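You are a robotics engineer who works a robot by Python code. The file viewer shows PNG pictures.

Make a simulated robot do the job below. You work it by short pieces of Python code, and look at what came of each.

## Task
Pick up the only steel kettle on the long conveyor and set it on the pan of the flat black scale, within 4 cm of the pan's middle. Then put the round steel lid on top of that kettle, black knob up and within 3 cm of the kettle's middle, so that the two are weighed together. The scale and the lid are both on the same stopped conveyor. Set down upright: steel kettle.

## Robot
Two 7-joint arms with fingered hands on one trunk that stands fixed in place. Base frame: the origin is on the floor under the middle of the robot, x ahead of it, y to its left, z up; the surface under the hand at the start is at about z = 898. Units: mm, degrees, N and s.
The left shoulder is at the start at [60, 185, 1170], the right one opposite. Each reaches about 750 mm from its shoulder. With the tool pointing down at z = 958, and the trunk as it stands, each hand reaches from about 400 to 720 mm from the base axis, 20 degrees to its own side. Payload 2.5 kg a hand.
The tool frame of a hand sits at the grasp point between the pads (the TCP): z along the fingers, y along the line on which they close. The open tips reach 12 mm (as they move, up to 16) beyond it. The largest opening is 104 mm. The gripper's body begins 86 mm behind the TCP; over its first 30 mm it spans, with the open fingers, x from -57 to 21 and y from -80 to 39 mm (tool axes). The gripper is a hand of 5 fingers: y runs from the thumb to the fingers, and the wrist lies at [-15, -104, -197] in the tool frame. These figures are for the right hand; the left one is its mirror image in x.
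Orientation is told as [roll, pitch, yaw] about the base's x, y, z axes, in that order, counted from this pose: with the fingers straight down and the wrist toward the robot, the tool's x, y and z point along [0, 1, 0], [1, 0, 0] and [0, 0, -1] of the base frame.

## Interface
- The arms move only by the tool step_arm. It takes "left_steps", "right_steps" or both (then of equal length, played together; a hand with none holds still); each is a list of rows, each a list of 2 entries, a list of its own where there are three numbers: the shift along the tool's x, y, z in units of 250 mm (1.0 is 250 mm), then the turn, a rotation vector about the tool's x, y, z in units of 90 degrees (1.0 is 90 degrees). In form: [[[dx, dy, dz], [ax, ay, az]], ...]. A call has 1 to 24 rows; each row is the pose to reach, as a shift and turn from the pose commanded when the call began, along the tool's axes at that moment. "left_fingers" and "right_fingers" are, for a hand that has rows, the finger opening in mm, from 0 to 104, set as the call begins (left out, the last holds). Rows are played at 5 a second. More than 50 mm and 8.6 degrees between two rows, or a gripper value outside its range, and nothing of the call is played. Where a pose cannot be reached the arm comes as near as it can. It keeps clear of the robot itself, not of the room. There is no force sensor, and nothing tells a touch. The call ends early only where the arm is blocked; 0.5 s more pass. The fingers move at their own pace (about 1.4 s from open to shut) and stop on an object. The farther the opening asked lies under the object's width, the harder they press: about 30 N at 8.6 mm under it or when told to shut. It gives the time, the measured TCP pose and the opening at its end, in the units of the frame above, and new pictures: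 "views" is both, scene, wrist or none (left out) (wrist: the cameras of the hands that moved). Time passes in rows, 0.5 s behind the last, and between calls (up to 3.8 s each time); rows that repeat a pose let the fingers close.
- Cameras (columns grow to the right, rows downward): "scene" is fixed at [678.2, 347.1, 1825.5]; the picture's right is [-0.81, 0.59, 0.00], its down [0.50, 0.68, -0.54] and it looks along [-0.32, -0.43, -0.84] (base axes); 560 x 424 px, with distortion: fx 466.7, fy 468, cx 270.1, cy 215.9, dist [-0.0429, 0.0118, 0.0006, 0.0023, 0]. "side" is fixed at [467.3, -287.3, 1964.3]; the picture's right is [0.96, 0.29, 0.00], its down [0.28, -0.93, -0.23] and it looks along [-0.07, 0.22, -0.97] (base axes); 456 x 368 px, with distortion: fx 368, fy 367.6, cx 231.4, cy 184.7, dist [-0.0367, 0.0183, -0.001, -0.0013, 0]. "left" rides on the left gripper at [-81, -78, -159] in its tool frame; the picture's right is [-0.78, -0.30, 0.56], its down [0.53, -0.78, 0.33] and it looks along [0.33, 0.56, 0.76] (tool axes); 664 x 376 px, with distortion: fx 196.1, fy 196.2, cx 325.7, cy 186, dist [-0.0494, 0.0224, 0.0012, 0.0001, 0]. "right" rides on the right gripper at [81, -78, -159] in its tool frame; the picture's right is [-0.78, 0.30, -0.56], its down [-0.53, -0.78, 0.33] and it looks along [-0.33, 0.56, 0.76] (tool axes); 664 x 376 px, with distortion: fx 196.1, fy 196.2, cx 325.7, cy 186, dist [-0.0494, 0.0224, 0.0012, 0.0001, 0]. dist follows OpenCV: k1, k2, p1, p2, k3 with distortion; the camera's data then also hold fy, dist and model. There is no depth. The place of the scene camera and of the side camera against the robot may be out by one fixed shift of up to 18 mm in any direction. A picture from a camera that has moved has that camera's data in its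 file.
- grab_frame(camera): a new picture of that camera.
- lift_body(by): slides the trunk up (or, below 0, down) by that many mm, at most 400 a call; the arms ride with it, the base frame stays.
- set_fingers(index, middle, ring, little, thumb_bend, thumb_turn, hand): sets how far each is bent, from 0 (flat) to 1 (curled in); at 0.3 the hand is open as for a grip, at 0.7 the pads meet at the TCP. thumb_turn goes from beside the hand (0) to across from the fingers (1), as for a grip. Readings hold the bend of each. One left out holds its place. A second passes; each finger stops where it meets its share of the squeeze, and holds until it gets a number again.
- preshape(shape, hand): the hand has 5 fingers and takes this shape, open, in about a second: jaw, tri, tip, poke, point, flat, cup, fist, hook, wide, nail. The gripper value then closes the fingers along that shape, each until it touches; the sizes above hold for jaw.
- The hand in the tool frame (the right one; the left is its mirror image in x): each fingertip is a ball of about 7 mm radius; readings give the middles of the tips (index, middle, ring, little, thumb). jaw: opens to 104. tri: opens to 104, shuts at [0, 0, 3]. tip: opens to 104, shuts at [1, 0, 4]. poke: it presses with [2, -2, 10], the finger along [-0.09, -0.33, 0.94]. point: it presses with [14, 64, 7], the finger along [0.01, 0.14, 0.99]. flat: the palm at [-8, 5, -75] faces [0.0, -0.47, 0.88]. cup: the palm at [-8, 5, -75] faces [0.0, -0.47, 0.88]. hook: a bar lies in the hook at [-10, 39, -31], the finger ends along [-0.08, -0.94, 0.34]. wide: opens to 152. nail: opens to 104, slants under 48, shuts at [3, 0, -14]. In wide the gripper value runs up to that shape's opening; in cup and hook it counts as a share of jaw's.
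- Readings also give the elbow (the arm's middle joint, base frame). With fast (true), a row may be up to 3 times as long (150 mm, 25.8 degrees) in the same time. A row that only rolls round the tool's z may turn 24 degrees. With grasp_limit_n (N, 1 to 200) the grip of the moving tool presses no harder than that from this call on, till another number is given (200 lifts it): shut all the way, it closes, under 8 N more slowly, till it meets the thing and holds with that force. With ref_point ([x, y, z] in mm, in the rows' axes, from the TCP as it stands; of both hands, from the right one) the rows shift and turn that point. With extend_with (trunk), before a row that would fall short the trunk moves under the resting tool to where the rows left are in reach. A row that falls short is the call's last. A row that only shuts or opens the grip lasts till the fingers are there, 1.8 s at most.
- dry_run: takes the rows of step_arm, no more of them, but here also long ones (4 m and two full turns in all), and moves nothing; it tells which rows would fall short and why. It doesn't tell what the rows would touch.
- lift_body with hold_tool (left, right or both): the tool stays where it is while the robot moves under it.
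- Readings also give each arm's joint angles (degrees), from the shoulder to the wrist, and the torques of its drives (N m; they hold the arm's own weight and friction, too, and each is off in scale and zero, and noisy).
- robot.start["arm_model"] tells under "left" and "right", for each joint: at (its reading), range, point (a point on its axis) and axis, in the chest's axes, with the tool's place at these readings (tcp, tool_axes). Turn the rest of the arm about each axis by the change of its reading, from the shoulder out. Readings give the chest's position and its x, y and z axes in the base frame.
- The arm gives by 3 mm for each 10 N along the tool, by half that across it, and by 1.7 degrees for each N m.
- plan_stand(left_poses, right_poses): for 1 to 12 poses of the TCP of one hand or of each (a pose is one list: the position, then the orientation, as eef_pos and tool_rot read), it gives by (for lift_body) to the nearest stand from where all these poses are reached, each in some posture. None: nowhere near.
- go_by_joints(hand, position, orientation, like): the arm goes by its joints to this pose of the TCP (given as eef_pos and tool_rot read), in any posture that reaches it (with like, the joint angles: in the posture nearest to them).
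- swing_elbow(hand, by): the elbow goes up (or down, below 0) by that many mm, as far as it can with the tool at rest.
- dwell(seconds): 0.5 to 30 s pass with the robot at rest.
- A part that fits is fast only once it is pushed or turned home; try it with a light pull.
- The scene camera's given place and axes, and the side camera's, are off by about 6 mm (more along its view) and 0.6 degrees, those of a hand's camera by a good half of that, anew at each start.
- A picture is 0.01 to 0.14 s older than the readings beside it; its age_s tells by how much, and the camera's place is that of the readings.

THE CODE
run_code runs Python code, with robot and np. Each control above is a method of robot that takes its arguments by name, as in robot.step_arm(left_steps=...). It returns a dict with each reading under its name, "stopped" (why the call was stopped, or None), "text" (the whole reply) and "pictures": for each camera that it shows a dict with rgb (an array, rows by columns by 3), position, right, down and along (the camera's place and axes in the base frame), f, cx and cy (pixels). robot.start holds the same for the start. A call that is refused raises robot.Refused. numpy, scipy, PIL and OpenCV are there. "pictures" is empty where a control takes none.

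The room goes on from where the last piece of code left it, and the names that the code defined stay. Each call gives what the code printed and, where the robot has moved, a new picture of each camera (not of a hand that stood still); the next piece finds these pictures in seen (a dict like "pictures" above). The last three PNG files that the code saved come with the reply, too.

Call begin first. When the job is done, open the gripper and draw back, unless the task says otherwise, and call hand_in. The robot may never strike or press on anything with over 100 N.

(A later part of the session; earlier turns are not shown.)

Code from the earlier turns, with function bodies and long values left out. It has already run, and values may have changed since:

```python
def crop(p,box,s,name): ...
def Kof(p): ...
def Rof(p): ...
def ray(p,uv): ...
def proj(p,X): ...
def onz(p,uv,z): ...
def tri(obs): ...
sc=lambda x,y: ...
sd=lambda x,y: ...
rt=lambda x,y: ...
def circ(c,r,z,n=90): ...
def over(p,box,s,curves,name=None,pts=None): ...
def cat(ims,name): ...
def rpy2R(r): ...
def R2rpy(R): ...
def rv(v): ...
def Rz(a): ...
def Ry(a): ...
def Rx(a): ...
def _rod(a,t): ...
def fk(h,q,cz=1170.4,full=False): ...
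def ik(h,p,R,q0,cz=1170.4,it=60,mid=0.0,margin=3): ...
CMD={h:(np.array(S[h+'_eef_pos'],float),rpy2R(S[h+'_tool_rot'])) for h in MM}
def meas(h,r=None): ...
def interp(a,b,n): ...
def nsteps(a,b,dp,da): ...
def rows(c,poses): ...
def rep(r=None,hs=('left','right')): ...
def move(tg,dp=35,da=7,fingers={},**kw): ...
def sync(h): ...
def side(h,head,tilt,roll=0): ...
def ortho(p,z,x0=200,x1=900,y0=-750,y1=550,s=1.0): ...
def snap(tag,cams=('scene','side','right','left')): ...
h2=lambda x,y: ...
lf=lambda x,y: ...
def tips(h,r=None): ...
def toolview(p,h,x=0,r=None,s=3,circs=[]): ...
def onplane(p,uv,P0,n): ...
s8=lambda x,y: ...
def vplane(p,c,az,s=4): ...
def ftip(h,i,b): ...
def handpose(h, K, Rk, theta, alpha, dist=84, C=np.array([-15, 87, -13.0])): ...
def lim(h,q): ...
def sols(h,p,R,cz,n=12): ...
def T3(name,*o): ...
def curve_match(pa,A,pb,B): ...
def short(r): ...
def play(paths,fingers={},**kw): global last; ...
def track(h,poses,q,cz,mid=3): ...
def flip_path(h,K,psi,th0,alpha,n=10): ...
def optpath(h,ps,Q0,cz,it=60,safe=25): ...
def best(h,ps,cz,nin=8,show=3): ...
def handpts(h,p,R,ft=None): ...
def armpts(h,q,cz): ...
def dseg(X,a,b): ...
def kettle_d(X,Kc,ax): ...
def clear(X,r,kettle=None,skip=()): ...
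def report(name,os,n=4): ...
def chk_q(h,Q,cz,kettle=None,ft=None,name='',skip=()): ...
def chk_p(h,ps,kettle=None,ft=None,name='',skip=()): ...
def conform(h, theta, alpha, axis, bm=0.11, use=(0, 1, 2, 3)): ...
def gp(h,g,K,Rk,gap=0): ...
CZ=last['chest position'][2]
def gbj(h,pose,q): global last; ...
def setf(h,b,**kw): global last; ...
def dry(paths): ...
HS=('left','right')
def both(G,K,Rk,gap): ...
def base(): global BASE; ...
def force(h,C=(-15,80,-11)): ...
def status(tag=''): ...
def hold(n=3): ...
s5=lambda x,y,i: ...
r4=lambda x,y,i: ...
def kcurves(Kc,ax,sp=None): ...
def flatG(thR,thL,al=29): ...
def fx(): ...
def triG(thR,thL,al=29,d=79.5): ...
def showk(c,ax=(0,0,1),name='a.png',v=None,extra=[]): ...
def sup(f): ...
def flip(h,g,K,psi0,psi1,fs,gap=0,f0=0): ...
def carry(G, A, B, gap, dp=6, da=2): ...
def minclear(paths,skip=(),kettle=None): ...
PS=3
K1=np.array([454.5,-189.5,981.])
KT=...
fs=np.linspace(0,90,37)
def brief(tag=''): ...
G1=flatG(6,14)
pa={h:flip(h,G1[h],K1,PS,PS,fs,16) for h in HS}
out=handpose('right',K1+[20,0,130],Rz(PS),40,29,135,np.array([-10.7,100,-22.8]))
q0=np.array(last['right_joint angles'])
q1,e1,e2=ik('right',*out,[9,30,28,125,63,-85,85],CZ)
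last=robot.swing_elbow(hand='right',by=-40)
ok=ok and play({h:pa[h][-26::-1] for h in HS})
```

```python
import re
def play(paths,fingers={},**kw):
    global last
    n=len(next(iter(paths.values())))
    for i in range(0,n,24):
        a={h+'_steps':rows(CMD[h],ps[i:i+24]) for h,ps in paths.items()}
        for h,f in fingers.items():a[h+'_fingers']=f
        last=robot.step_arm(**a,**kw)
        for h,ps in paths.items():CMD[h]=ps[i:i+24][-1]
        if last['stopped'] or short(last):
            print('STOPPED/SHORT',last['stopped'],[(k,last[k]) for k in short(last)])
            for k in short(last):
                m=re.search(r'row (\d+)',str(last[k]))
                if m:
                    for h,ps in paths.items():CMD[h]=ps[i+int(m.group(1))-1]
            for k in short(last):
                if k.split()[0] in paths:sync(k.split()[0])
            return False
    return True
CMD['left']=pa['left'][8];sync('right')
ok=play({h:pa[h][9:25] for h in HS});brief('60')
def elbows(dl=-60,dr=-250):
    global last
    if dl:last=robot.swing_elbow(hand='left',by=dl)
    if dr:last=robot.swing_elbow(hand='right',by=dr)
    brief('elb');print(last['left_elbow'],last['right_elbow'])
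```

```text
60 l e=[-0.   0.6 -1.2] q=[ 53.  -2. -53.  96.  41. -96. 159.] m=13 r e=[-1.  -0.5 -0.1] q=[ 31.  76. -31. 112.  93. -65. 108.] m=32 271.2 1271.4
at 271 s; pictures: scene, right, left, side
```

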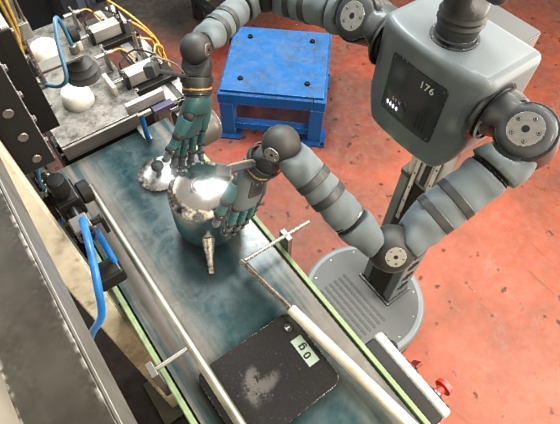

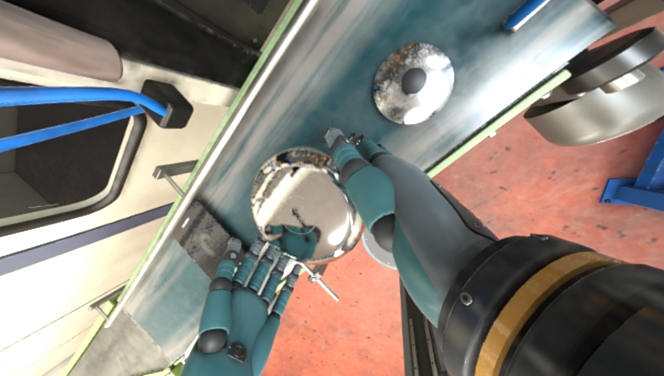

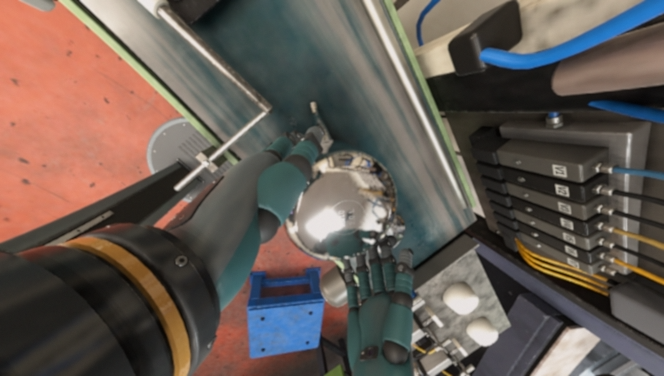

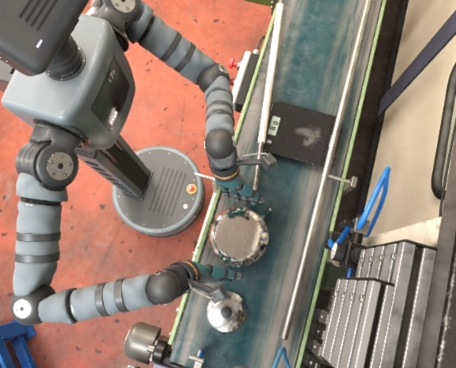

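```python
def elb_to(zl,zr):
    global last
    for h,z in (('left',zl),('right',zr)):
        d=z-last[h+'_elbow'][2]
        if d<-8:last=robot.swing_elbow(hand=h,by=float(d))
    brief('elb')
def goback(pa):
    # pa: 37 poses, 0..90 degrees; the hands stand at index 24
    for (a,b,zl,zr) in [(23,15,1100,1125),(15,7,1060,1070),(7,-1,1030,1030)]:
        elb_to(zl,zr)
        if not play({h:[pa[h][i] for i in range(a,b,-1)] for h in HS}):return False
    elb_to(1008,1008);return True
print(goback(pa));rep()
v=showk((456,-193.5,975))
```

```text
elb l e=[ 0.3  0.4 -0.2] q=[ 50.  -4. -49.  96.  36. -99. 155.] m=16 r e=[-0.8 -0.3 -0. ] q=[ 17.  53.   1. 112.  77. -90. 105.] m=25 273.4 1272.7
elb l e=[-0.3 -0.7  0.9] q=[ 36.  -4. -56. 111.   9. -96. 150.] m=19 r e=[-0.8  0.   1.5] q=[ -9.  42.  22. 125.  70. -75.  90.] m=19 276.8 1273.1
elb l e=[ 1.7 -0.7 -1.6] q=[ 28.   3. -71. 116. -16. -82. 155.] m=17 r e=[-0.7  1.1 -0.9] q=[-20.  19.  31. 125.  73. -63.  57.] m=19 280.4 1271.1
elb l e=[ 0.9  0.  -1.6] q=[ 11.   5. -72. 105. -54. -58. 161.] m=11 r e=[-0.7 -0.3 -0. ] q=[-20.   3.  35. 109.  95. -60.  10.] m=26 283.9 1270.8
True
left pos [ 382.5 -166.2 1014.3] rot [-83.1, 12.2, 32.7] gap 96.0 err [ 0.9  0.  -1.6] [ 0. -0. -0.] q [11.1, 5.1, -72.0, 104.9, -53.5, -58.4, 161.4] elb [117.3, 188.6, 1005.5]
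right pos [ 380.4 -220.8 1005.6] rot [87.1, 5.2, -26.2] gap 0.2 err [-0.7 -0.3 -0. ] [-0.  -0.  -0.1] q [-20.1, 3.2, 35.1, 109.0, 95.4, -59.5, 10.1] elb [-17.6, -211.0, 1012.1]
t 283.9 stopped None chest [1.3, -1.5, 1270.8]
scene (np.int64(137), np.int64(136), np.int64(277), np.int64(276)) 6
side (np.int64(185), np.int64(185), np.int64(289), np.int64(289)) 8
at 284 s; pictures: scene, right, left, side, a.png
```

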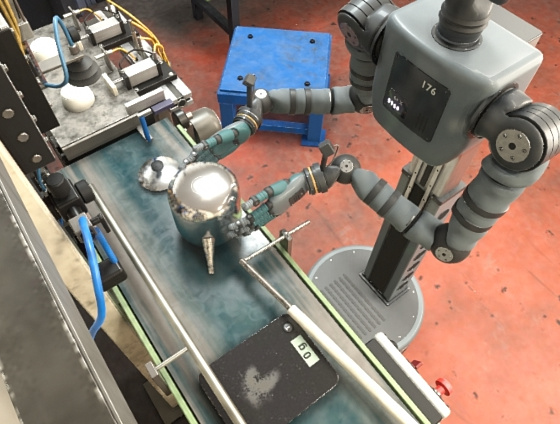

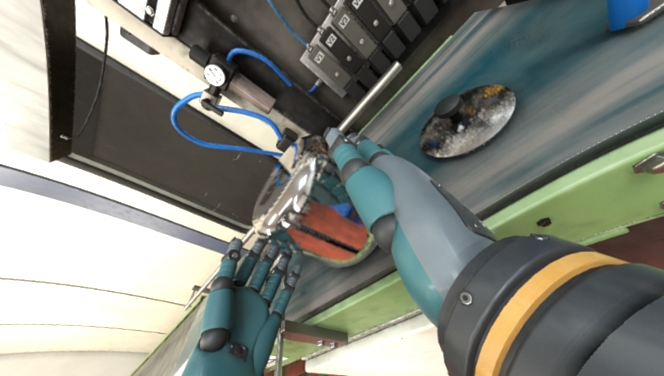

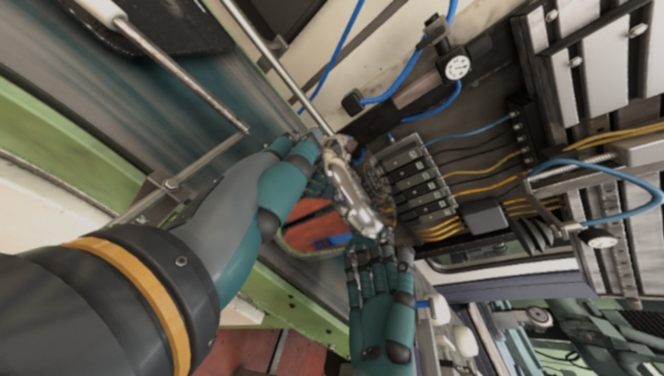

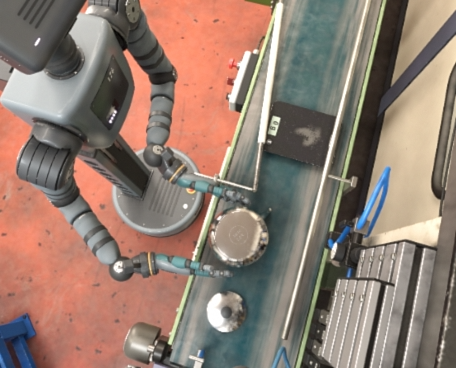

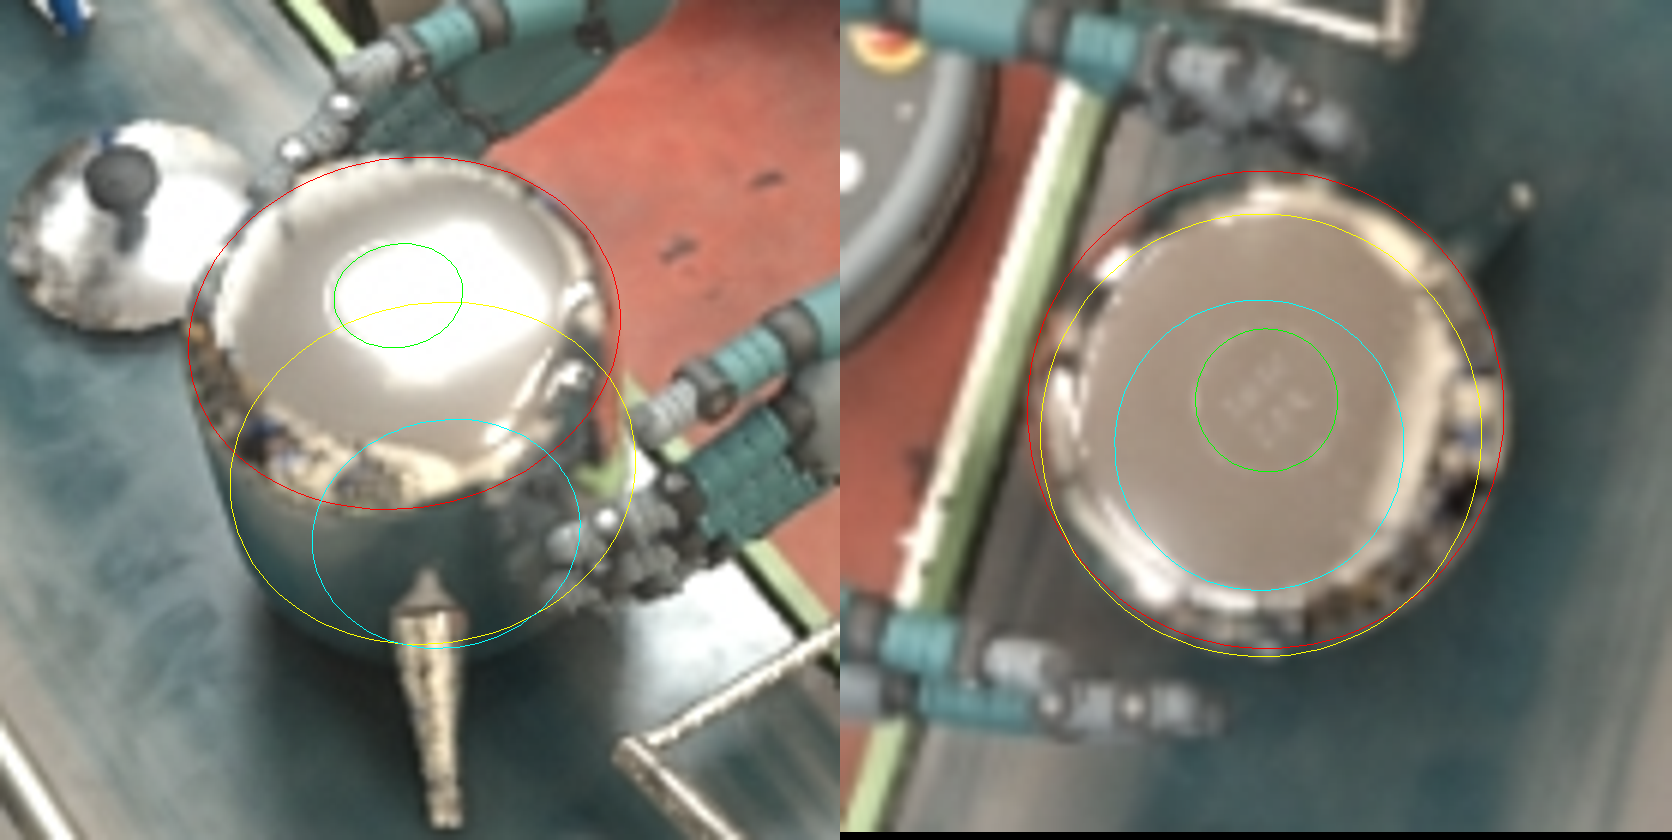

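```python
K1=np.array([455,-189.5,979.])
def z1(f):
    a=np.radians(f);return 900+10+max(sup(f)+3*np.cos(a),74*np.sin(a)+67*np.cos(a)+5)
def st1(f,gap,dz=0):return both(G1,(K1[0],K1[1],z1(f)+dz),Rz(PS)@Ry(f),gap)
move(both(G1,K1,Rz(PS),7),dp=3);base()
for gap in [1,-3,-8,-13]:
    ok=move(both(G1,K1,Rz(PS),gap),dp=1.5);status(str(gap))
GAP=-13
def turn(st,f0,f1,step=2.0):
    n=int(round(abs(f1-f0)/step));ws=[st(f,GAP) for f in np.linspace(f0,f1,n+1)[1:]]
    ok=play({h:[w[h] for w in ws] for h in HS});brief(f1);return ok
def kpose(f,K,z):
    ax=Rz(PS)@Ry(f)@np.array([0,0,1.]);return np.array([K[0]+1.5,K[1]-4,z])-ax*4,ax
ok=ok and move(st1(0,GAP),dp=2.5);status('lift')
ok=ok and turn(st1,0,12) and turn(st1,12,25);print(fx())
v=showk(*kpose(25,K1,z1(25)))
```

```text
1 | l e=[-0.6  0.1 -1.5] a=[-0.  -0.1 -0. ] F=[-1.  -0.9 -0.9] fd=[0.  1.3 0.  0. ] | r e=[ 0.2  0.1 -0. ] a=[-0.  -0.  -0.2] F=[ 1.2  0.4 -1.2] fd=[0.6 0.  0.  0. ]
-3 | l e=[ 0.1  0.6 -1.3] a=[0.2 0.  0.3] F=[-0.4 -3.8 -1.1] fd=[1.8 2.1 0.  0. ] | r e=[-0.2 -1.   0.6] a=[ 0.2  0.1 -0.5] F=[-0.3  3.4  0.2] fd=[3.6 1.4 0.  0. ]
-8 | l e=[ 1.   4.2 -0.6] a=[0.4 0.1 1.3] F=[ 0.4 -8.4 -1.4] fd=[2.1 1.8 0.7 0. ] | r e=[ 0.1 -5.1  0.5] a=[-0.   0.2 -1.4] F=[-2.7  7.6  0.1] fd=[ 2.1  0.8 -0.2  0. ]
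-13 | l e=[ 2.6  6.3 -2.7] a=[0.9 0.1 2.1] F=[  0.7 -14.3  -2. ] fd=[3.5 3.  0.7 0. ] | r e=[ 0.1 -8.5 -0.5] a=[-0.4  0.2 -2.3] F=[-4.  12.8  0.3] fd=[ 2.3  0.8 -0.2  0. ]
lift | l e=[ 2.1  8.9 -3.7] a=[0.6 0.7 2.6] F=[  0.8 -15.9   1.1] fd=[ 1.5  0.5 -1.4  0. ] | r e=[ 0.4 -9.7 -0.9] a=[-0.2  0.5 -2.6] F=[-0.6 14.   1.2] fd=[ 0.6  0.8 -1.2  0. ]
12 l e=[ 2.6  7.8 -3.8] q=[ 21.  -2. -73. 107. -33. -76. 155.] m=17 r e=[ 1.  -9.7 -1.3] q=[-32.  25.  21. 126.  78. -36.  49.] m=18 293.7 1271.9
25 l e=[ 4.6  8.7 -4. ] q=[ 34.  -4. -70. 110. -10. -89. 157.] m=15 r e=[ 0.1 -9.8 -2.6] q=[-25.  34.  23. 132.  64. -53.  80.] m=12 295.4 1272.0
[[[2, 0, 1], [0, 0, -1], [-1, 1, 1]], [[0, -1, -2], [-1, 0, 0], [1, -2, 2]]]
scene (np.int64(136), np.int64(128), np.int64(276), np.int64(268)) 6
side (np.int64(185), np.int64(184), np.int64(289), np.int64(288)) 8
at 295 s; pictures: scene, right, left, side, a.png
```

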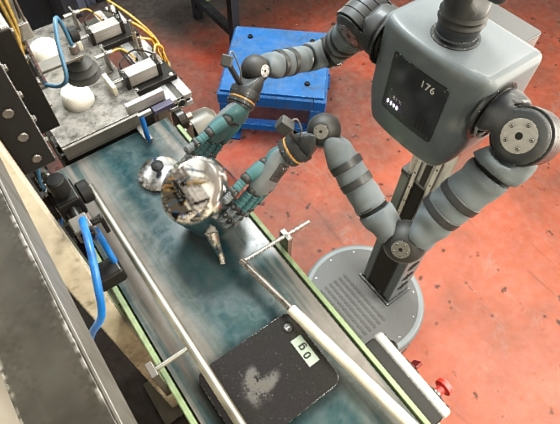

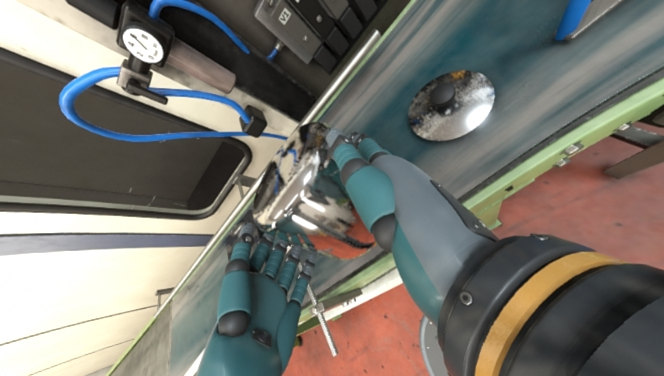

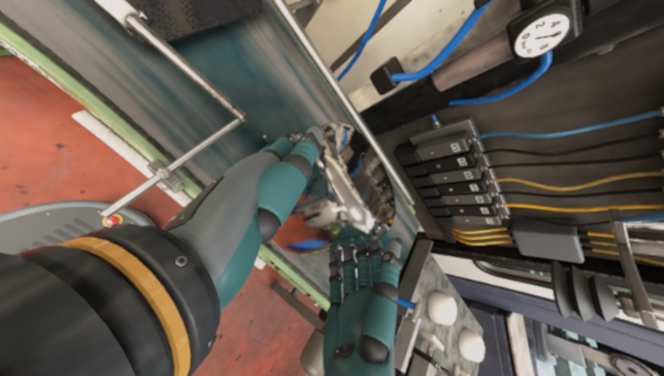

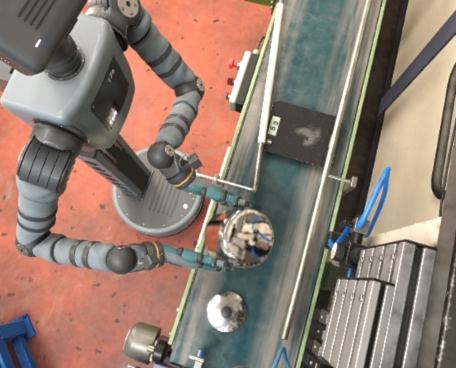

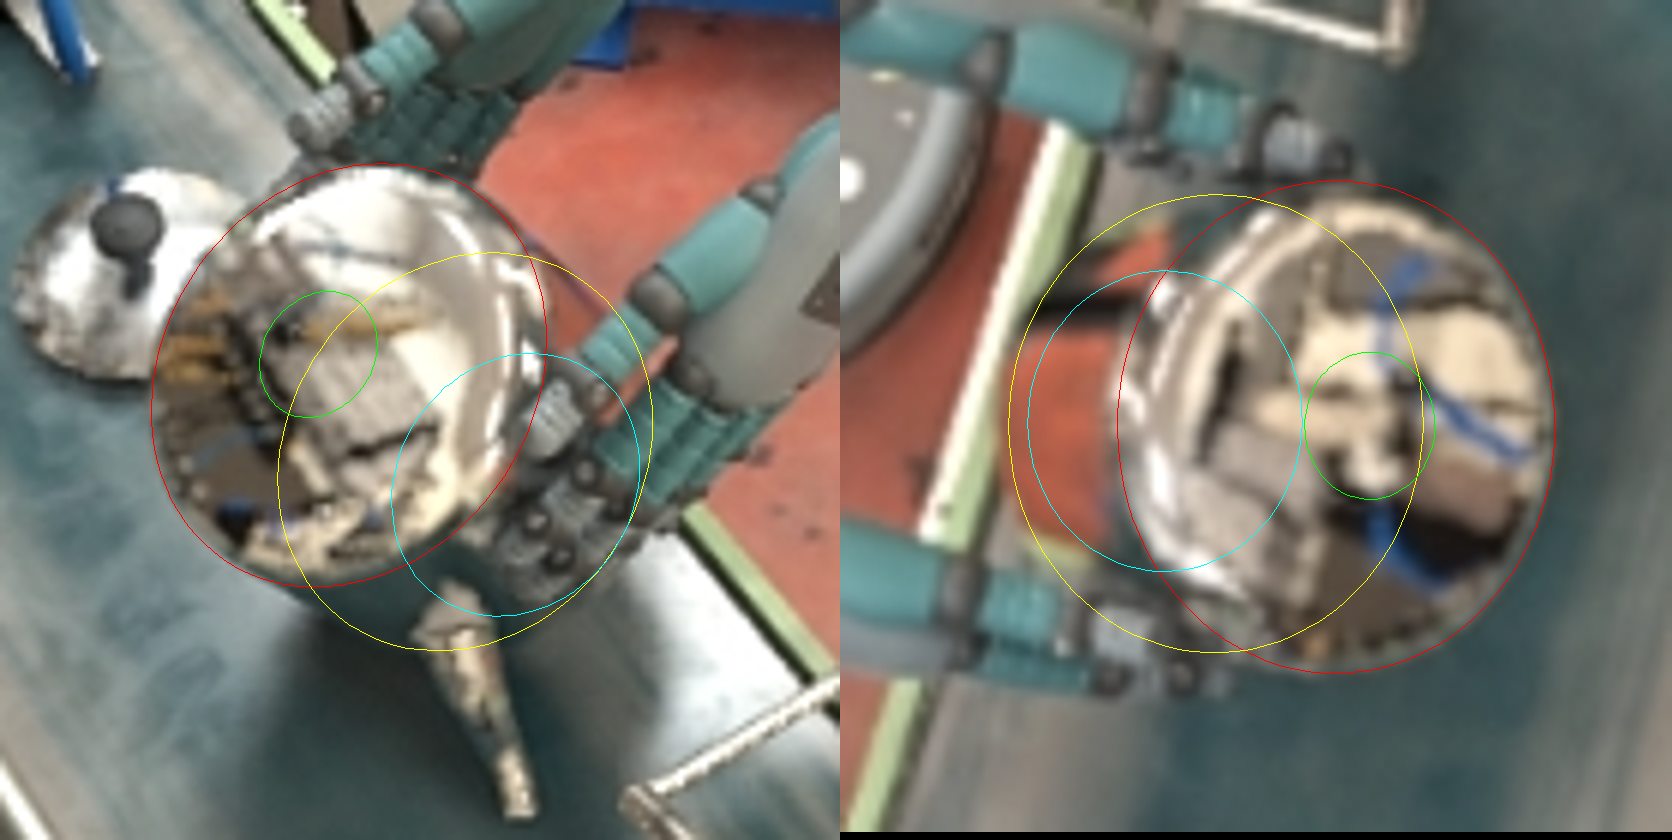

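```python
ws=[st1(f,GAP) for f in np.linspace(28,90,22)]
r=dry({h:[w[h] for w in ws] for h in HS})
if 'every row is in reach' in r['text']:
    ok=turn(st1,25,37) and turn(st1,37,49) and turn(st1,49,60);print(fx(),last['right_elbow'])
    v=showk(*kpose(60,K1,z1(60)))
```

```text
every row is in reach
left fingertips at the last pose, as now bent (base frame): [[474.0, -123.0, 987.0], [450.0, -123.0, 982.0], [431.0, -124.0, 996.0], [415.0, -125.0, 1026.0], [513.0, -120.0, 1025.0]]
right fingertips at the last pose, as now bent (base frame): [[481.0, -255.0, 991.0], [457.0, -256.0, 982.0], [436.0, -257.0, 993.0], [417.0, -259.0, 1021.0], [513.0, -253.0, 1032.0]]
37 l e=[ 3.4  8.2 -5.2] q=[ 47.  -4. -67. 107.  12. -95. 164.] m=8 r e=[ 1.1 -9.3 -1.5] q=[-13.  45.  19. 132.  64. -68.  98.] m=12 297.2 1271.8
49 l e=[ 2.6  8.4 -4.9] q=[ 58.  -2. -65. 100.  34. -94. 168.] m=4 r e=[ 0.6 -7.5 -1.4] q=[  4.  53.   8. 126.  70. -80. 109.] m=18 298.9 1273.0
60 l e=[ 3.   7.3 -5.3] q=[ 67.  -1. -65.  90.  52. -89. 168.] m=4 r e=[ 1.8 -9.3 -1.8] q=[ 23.  54.  -6. 116.  75. -91. 114.] m=24 300.6 1270.8
[[[0, -1, 0], [0, 0, 0], [-1, 1, 0]], [[-1, 0, 0], [-1, 0, 0], [1, -3, 2]]] [141.6, -403.7, 1132.7]
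scene (np.int64(136), np.int64(126), np.int64(276), np.int64(266)) 6
side (np.int64(184), np.int64(184), np.int64(288), np.int64(288)) 8
at 301 s; pictures: scene, right, left, side, a.png
```

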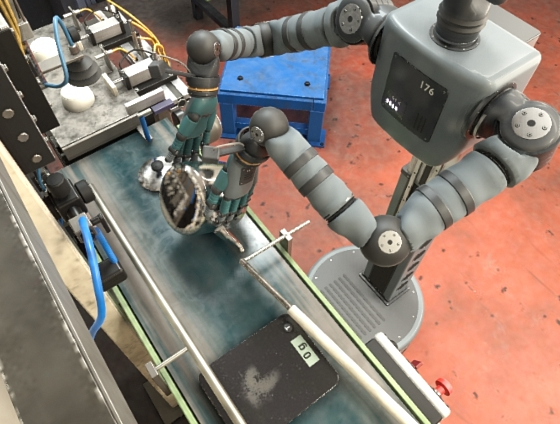

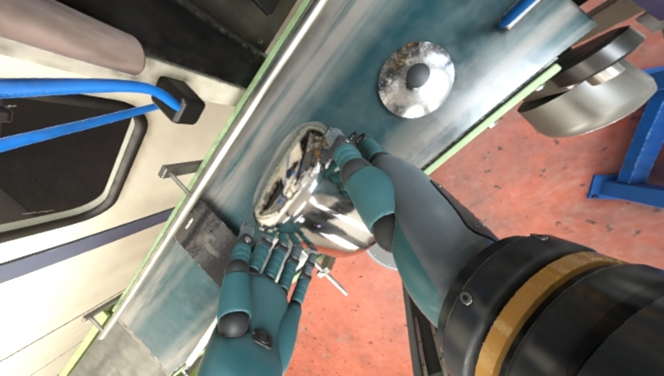

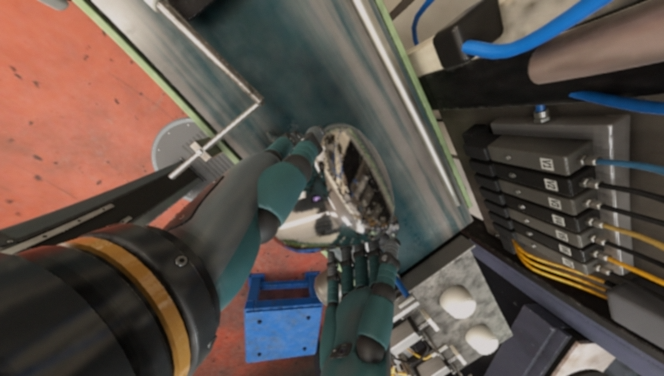

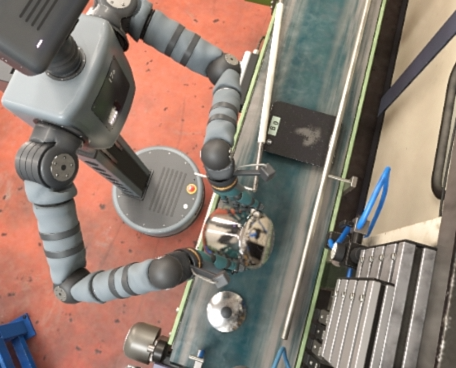

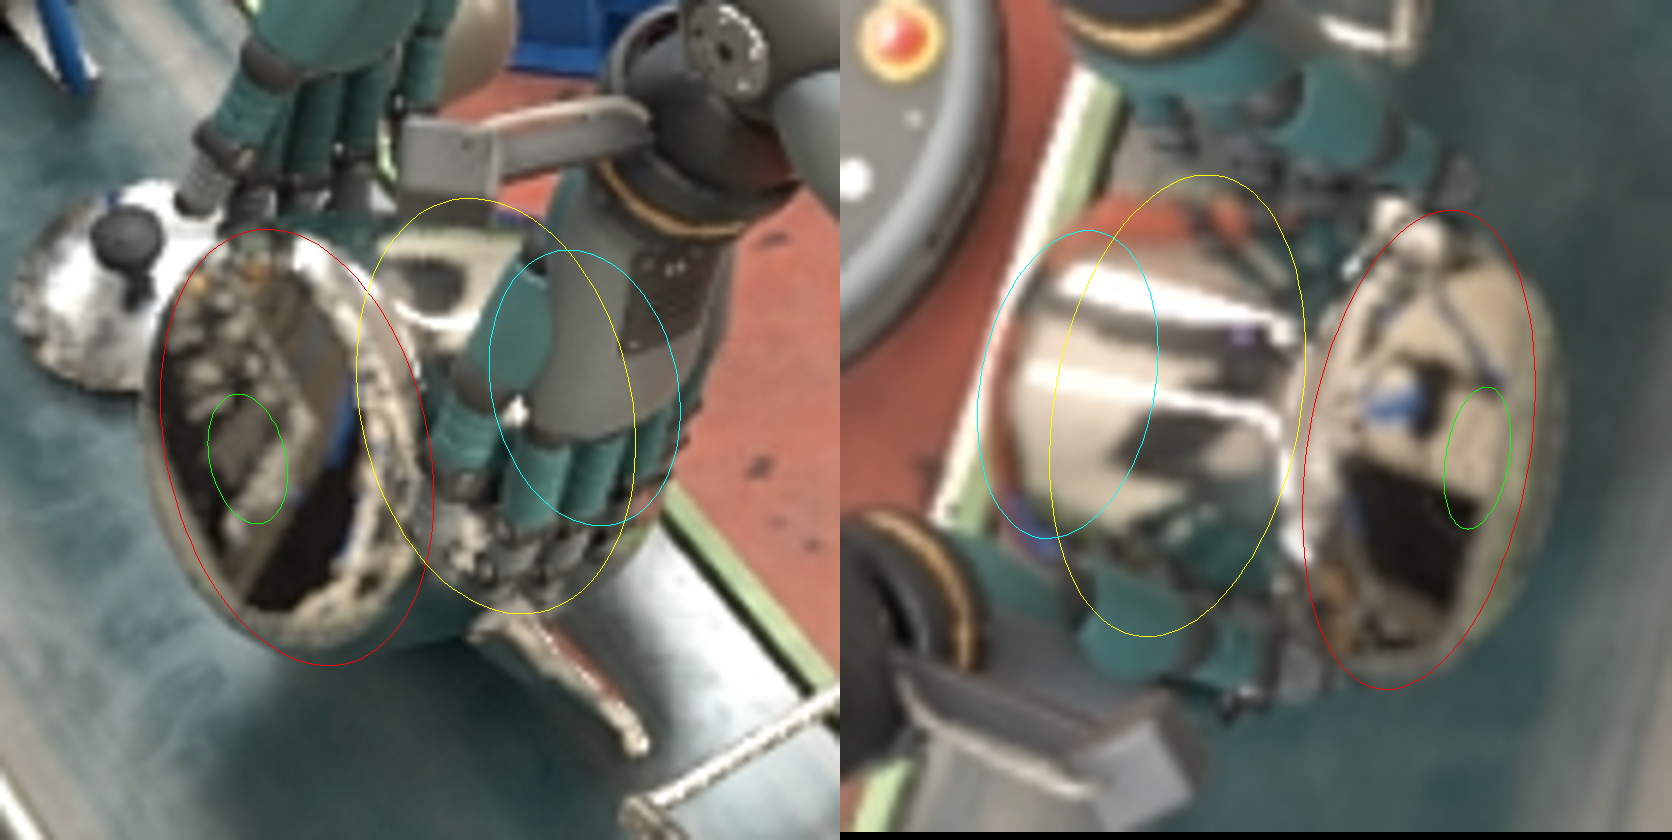

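```python
ok=turn(st1,60,70) and turn(st1,70,80) and turn(st1,80,90);print(fx(),last['right_elbow'])
v=showk(*kpose(90,K1,z1(90)))
cat([over(v['left'],(200,60,460,320),3,kcurves(*kpose(90,K1,z1(90)))),over(v['right'],(200,60,460,320),3,kcurves(*kpose(90,K1,z1(90))))],'b.png')
```

```text
70 l e=[ 3.7  8.8 -5.3] q=[ 74.  -1. -68.  77.  68. -84. 164.] m=8 r e=[-0.4 -8.5 -1.5] q=[  36.   50.  -15.  105.   77. -101.  116.] m=14 302.1 1272.9
80 l e=[ 3.1  8.3 -3. ] q=[ 79.  -4. -73.  61.  84. -82. 156.] m=16 r e=[-0.1 -8.6 -1.6] q=[  49.   49.  -29.   92.   82. -104.  116.] m=11 303.6 1272.3
90 l e=[ 3.2  8.7 -4.8] q=[ 84. -12. -80.  36. 101. -83. 142.] m=11 r e=[-1.3 -8.5 -2.4] q=[  61.   46.  -43.   77.   87. -106.  114.] m=9 305.1 1272.6
[[[1, 0, -1], [2, 1, -1], [-1, 1, -1]], [[-1, 0, 0], [-1, 0, 0], [1, -3, 1]]] [240.4, -368.6, 1187.6]
scene (np.int64(138), np.int64(131), np.int64(278), np.int64(271)) 6
side (np.int64(184), np.int64(185), np.int64(288), np.int64(289)) 8
at 305 s; pictures: scene, right, left, side, a.png, b.png
```

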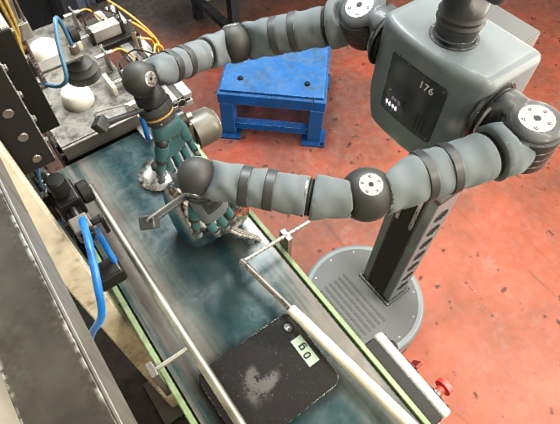

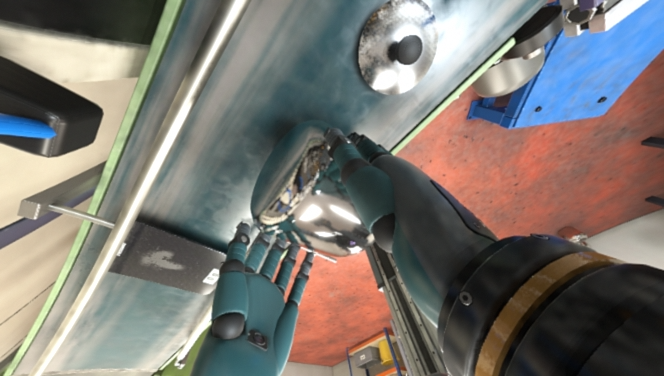

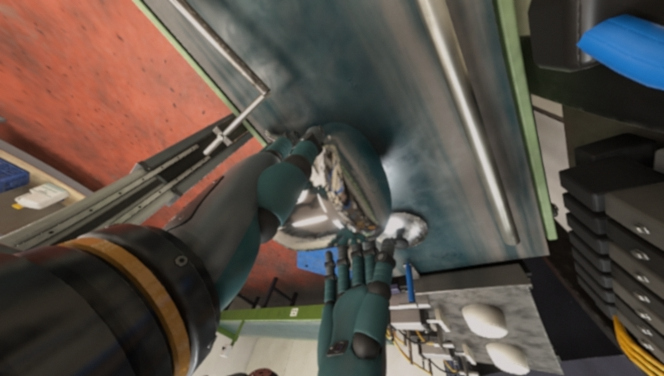

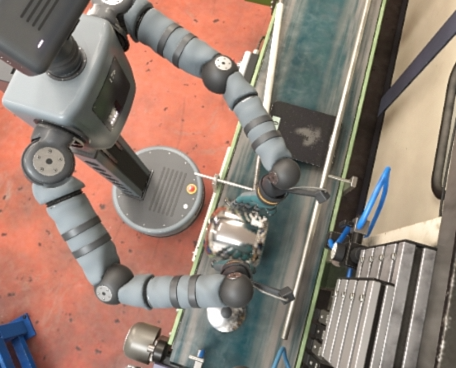

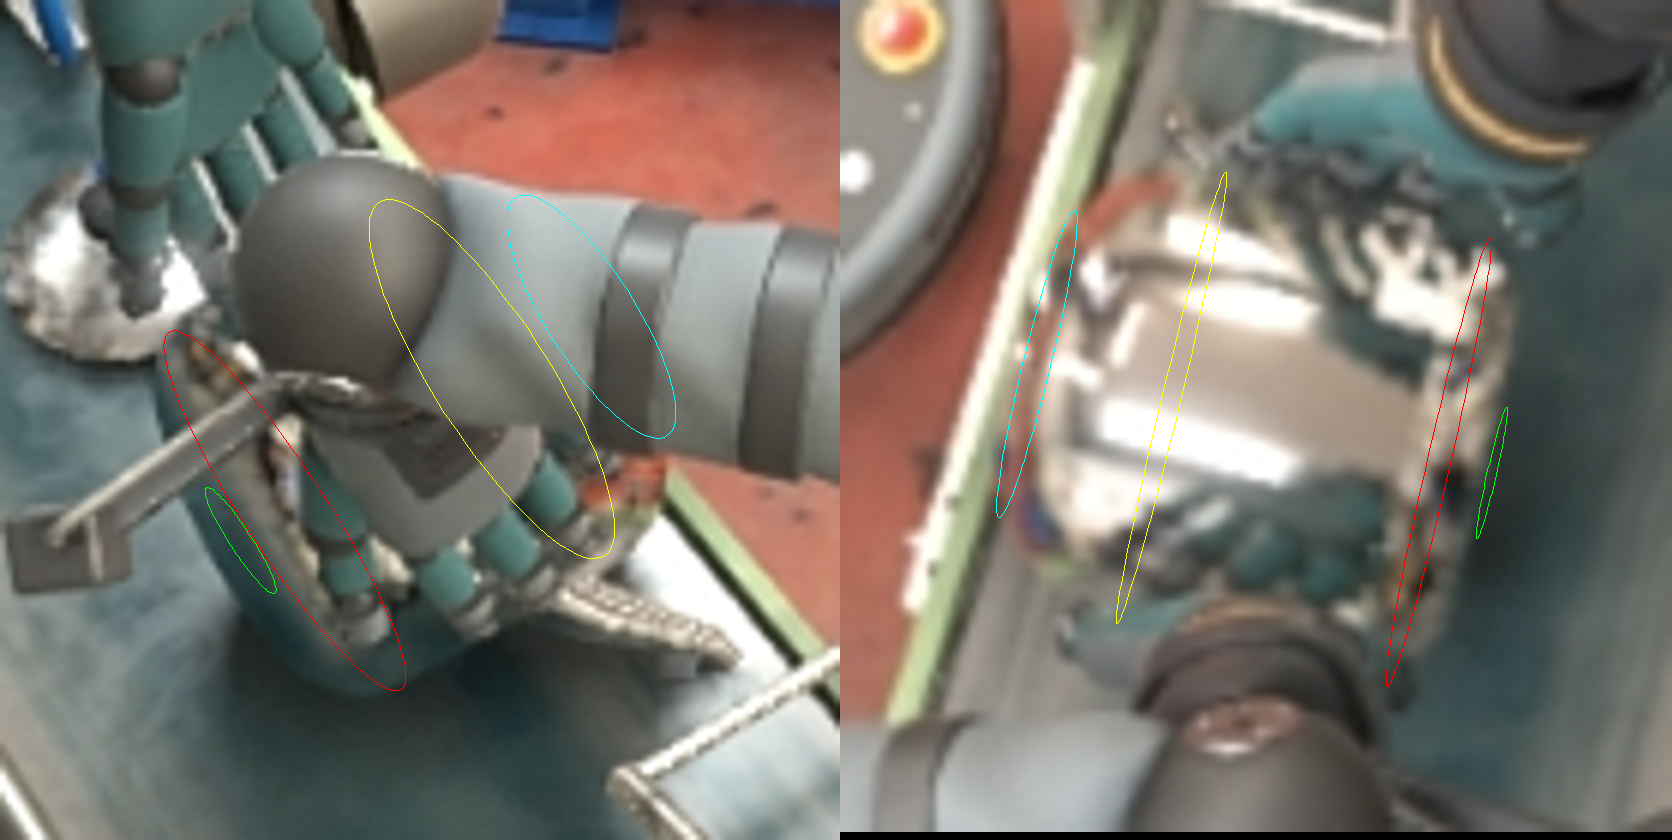

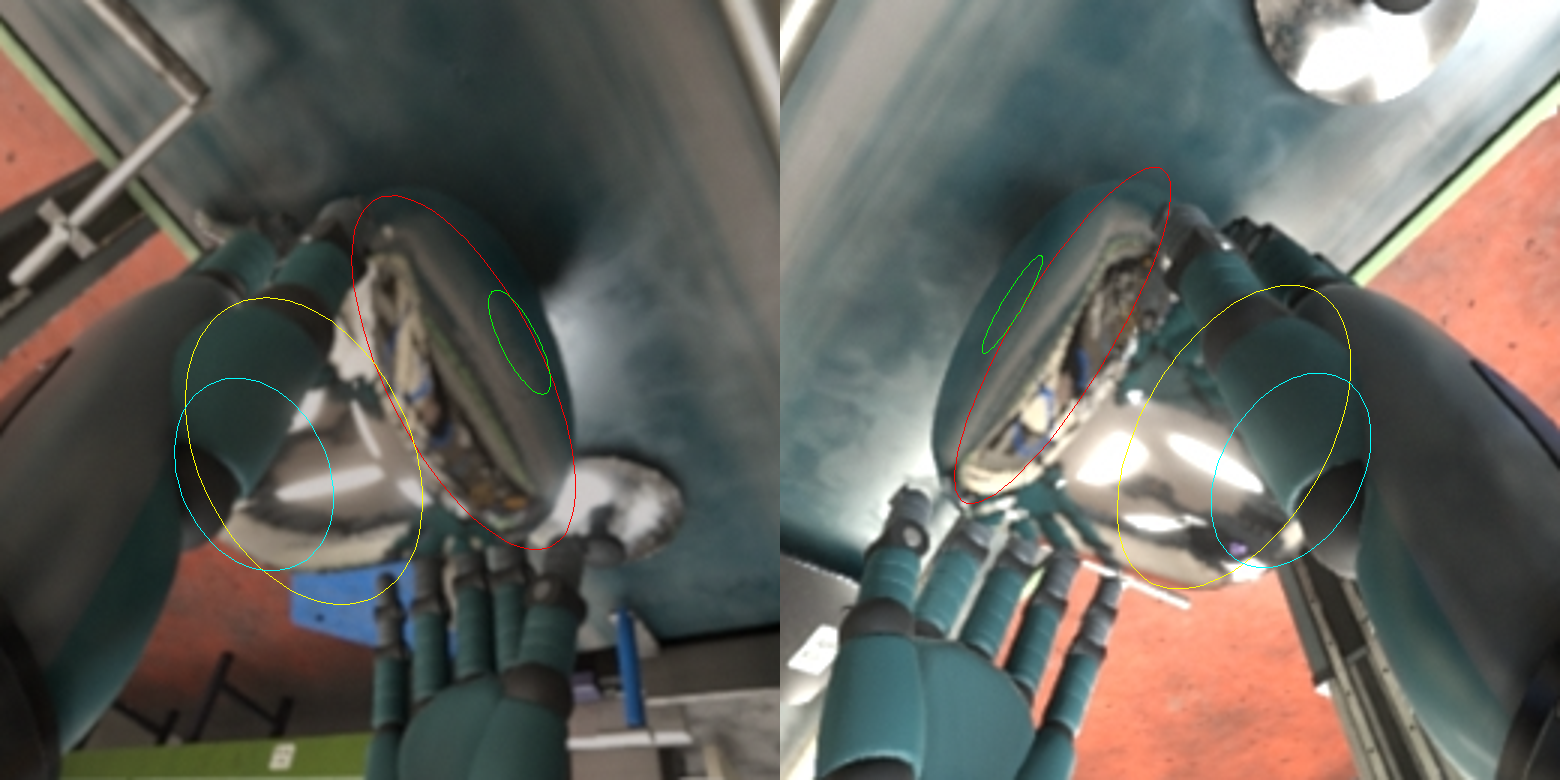

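```python
print(tri([(v['scene'],(260,240.5)),(v['side'],(225,199.7))]),z1(90))
base()
for dz in [-5,-9,-13,-16]:
    ok=move(st1(90,GAP,dz),dp=1.5);status(str(dz))
    if not ok:break
v=showk(*kpose(90,K1+[3,0,0],973))
```

```text
(array([388.9, -90.1, 899.3]), [array([0., 0.]), array([-0., -0.])]) 989.0
-5 | l e=[ 4.4  8.8 -3.4] a=[ 2.7  0.1 -0.2] F=[-1.8  0.3 -2. ] fd=[-2.1 -0.1 -1.4  0. ] | r e=[  0.9 -10.4  -2.7] a=[-2.4  0.4 -0.1] F=[-0.1  0.5  0.4] fd=[ 0.7  0.  -0.9  0. ]
-9 | l e=[ 4.5 10.  -1.1] a=[ 2.8  0.1 -0.3] F=[-2.   0.9 -3.4] fd=[-2.1 -1.  -1.2  0. ] | r e=[ 0.3 -8.5 -3. ] a=[-2.3  0.3 -0.2] F=[-0.2  0.1  0.5] fd=[0.7 0.  0.7 0. ]
-13 | l e=[ 4.4  8.2 -2. ] a=[ 3.   0.1 -0.5] F=[-2.6  0.1 -5.6] fd=[-2.3 -1.  -1.4  0. ] | r e=[-0.5 -8.7 -2.7] a=[-2.4  0.2 -0.3] F=[0.2 0.7 0.6] fd=[0.6 1.3 0.7 0. ]
-16 | l e=[4.  9.4 0.2] a=[ 3.3  0.1 -0.4] F=[-3.   0.4 -9.3] fd=[-2.2 -1.5 -1.7  0. ] | r e=[  1.  -10.   -0.5] a=[-2.6  0.2 -0.5] F=[ 0.8  0.4 -2.2] fd=[0.6 1.3 0.7 0. ]
scene (np.int64(137), np.int64(136), np.int64(277), np.int64(276)) 6
side (np.int64(185), np.int64(186), np.int64(289), np.int64(290)) 8
at 310 s; pictures: scene, right, left, side, a.png
```

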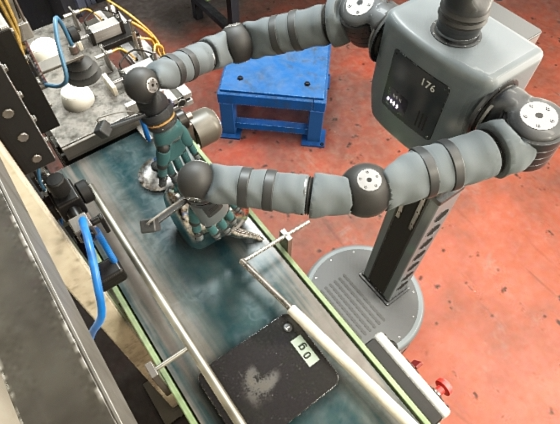

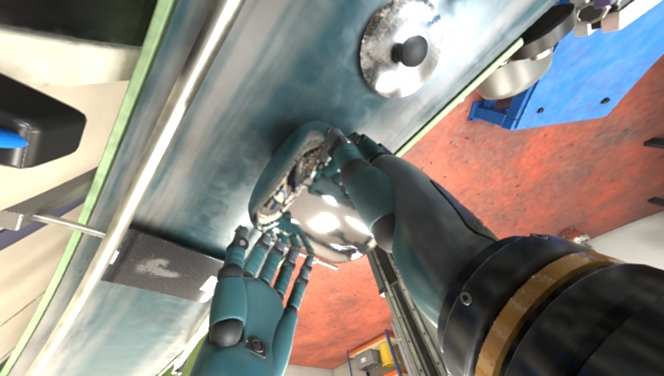

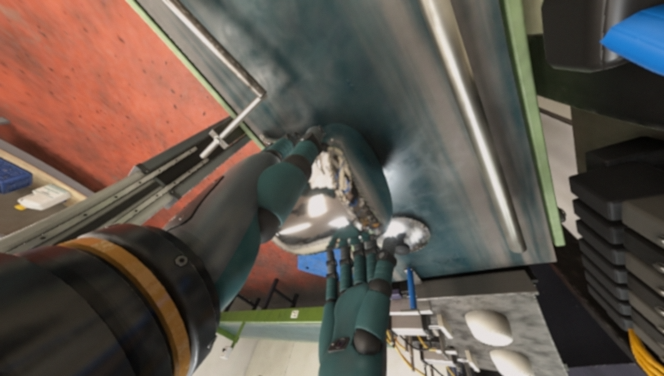

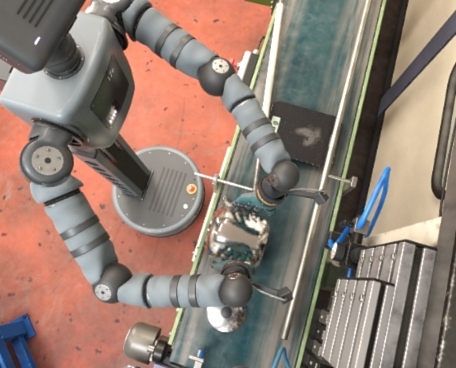

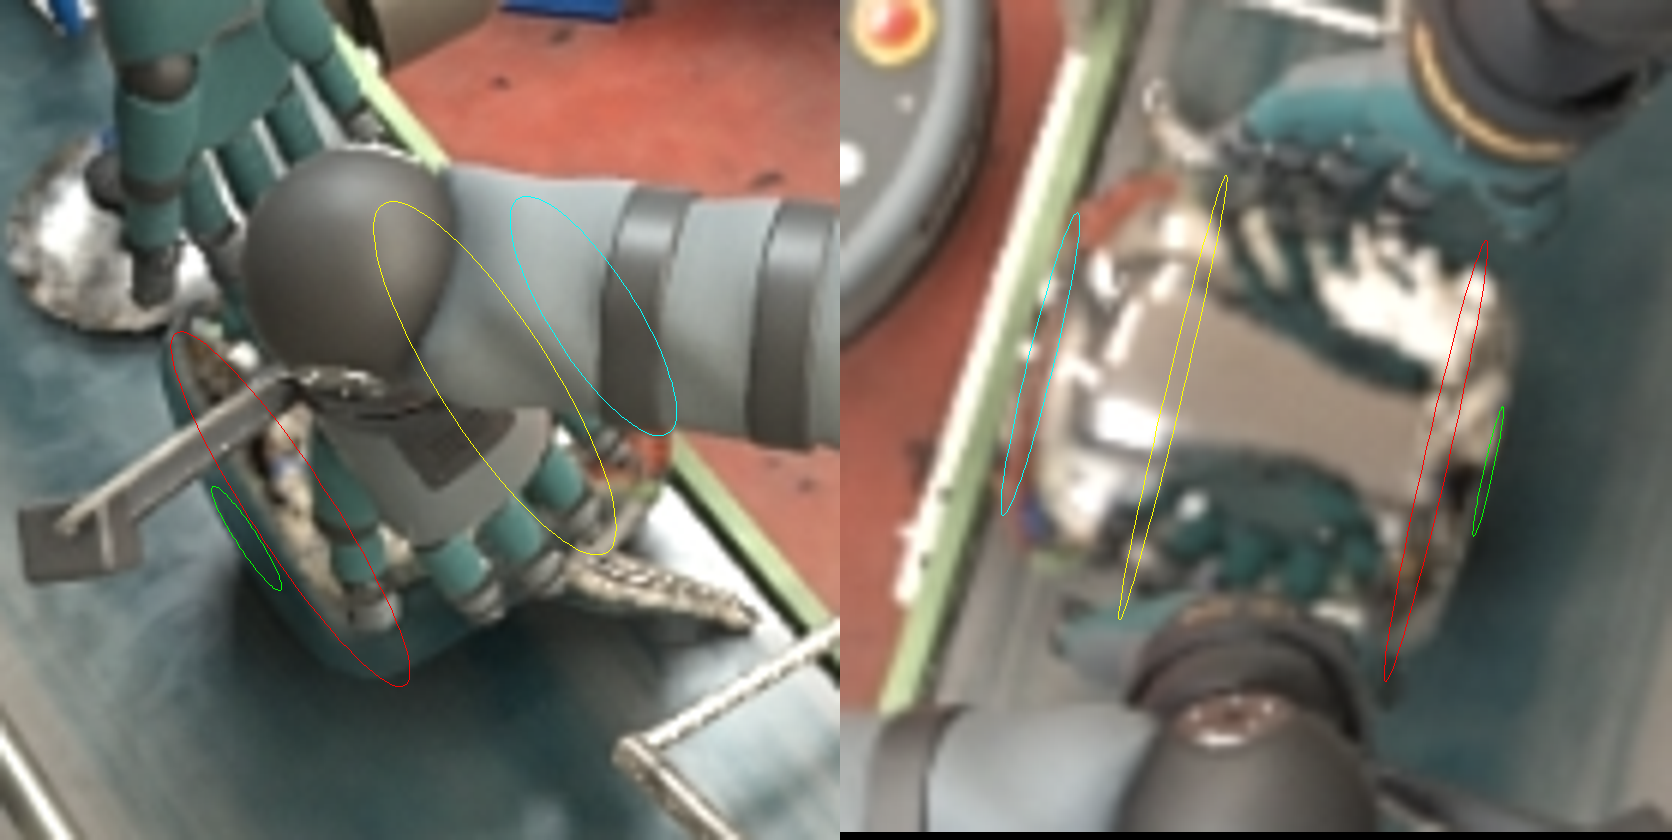

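```python
vs=[]
for gap in [-5,1,6,12]:
    ok=move(st1(90,gap,-15),dp=1.0);status(str(gap));vs.append(snap('t',('scene','side')))
last=robot.dwell(seconds=1.5);vs.append(snap('t',('scene','side')))
cat([over(v['side'],(195,185,285,285),4,[]) for v in vs],'b.png')
v=showk(*kpose(90,K1+[5,0,0],973))
```

```text
-5 | l e=[ 1.7  4.8 -1.9] a=[ 1.7  0.2 -0.3] F=[-1.   5.7 -2.7] fd=[-0.5 -1.5 -2.5  0. ] | r e=[ 1.  -4.9 -0.9] a=[-1.3  0.1 -0.3] F=[-1.3 -6.9 -0.6] fd=[-2.1  1.3  0.7  0. ]
1 | l e=[ 1.8  1.2 -1.1] a=[ 0.6  0.2 -0.2] F=[ 0.1 10.6 -0.2] fd=[-1.5 -3.  -2.3  0. ] | r e=[ 0.5 -1.2 -0.1] a=[-0.4  0.1 -0.2] F=[ -0.4 -11.4  -0.9] fd=[-1.1  1.3  0.7  0. ]
6 | l e=[ 0.5 -1.1  0.6] a=[-0.   0.2  0.1] F=[ 0.4 13.6 -0.8] fd=[-1.5 -1.4 -2.3  0. ] | r e=[-0.9  1.   0.6] a=[ 0.2  0.2 -0. ] F=[  0.3 -13.9  -0.6] fd=[1.1 1.3 0.7 0. ]
12 | l e=[ 0.6 -0.5 -0.6] a=[-0.   0.2  0.1] F=[ 0.7 13.2  0.8] fd=[-1.5 -1.4 -2.3  0. ] | r e=[-0.3  0.2  1.1] a=[ 0.2  0.2 -0. ] F=[ -0.1 -14.1  -0.5] fd=[1.1 1.3 0.7 0. ]
scene (np.int64(137), np.int64(137), np.int64(277), np.int64(277)) 6
side (np.int64(186), np.int64(186), np.int64(290), np.int64(290)) 8
at 319 s; pictures: scene, right, left, side, b.png, a.png
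```

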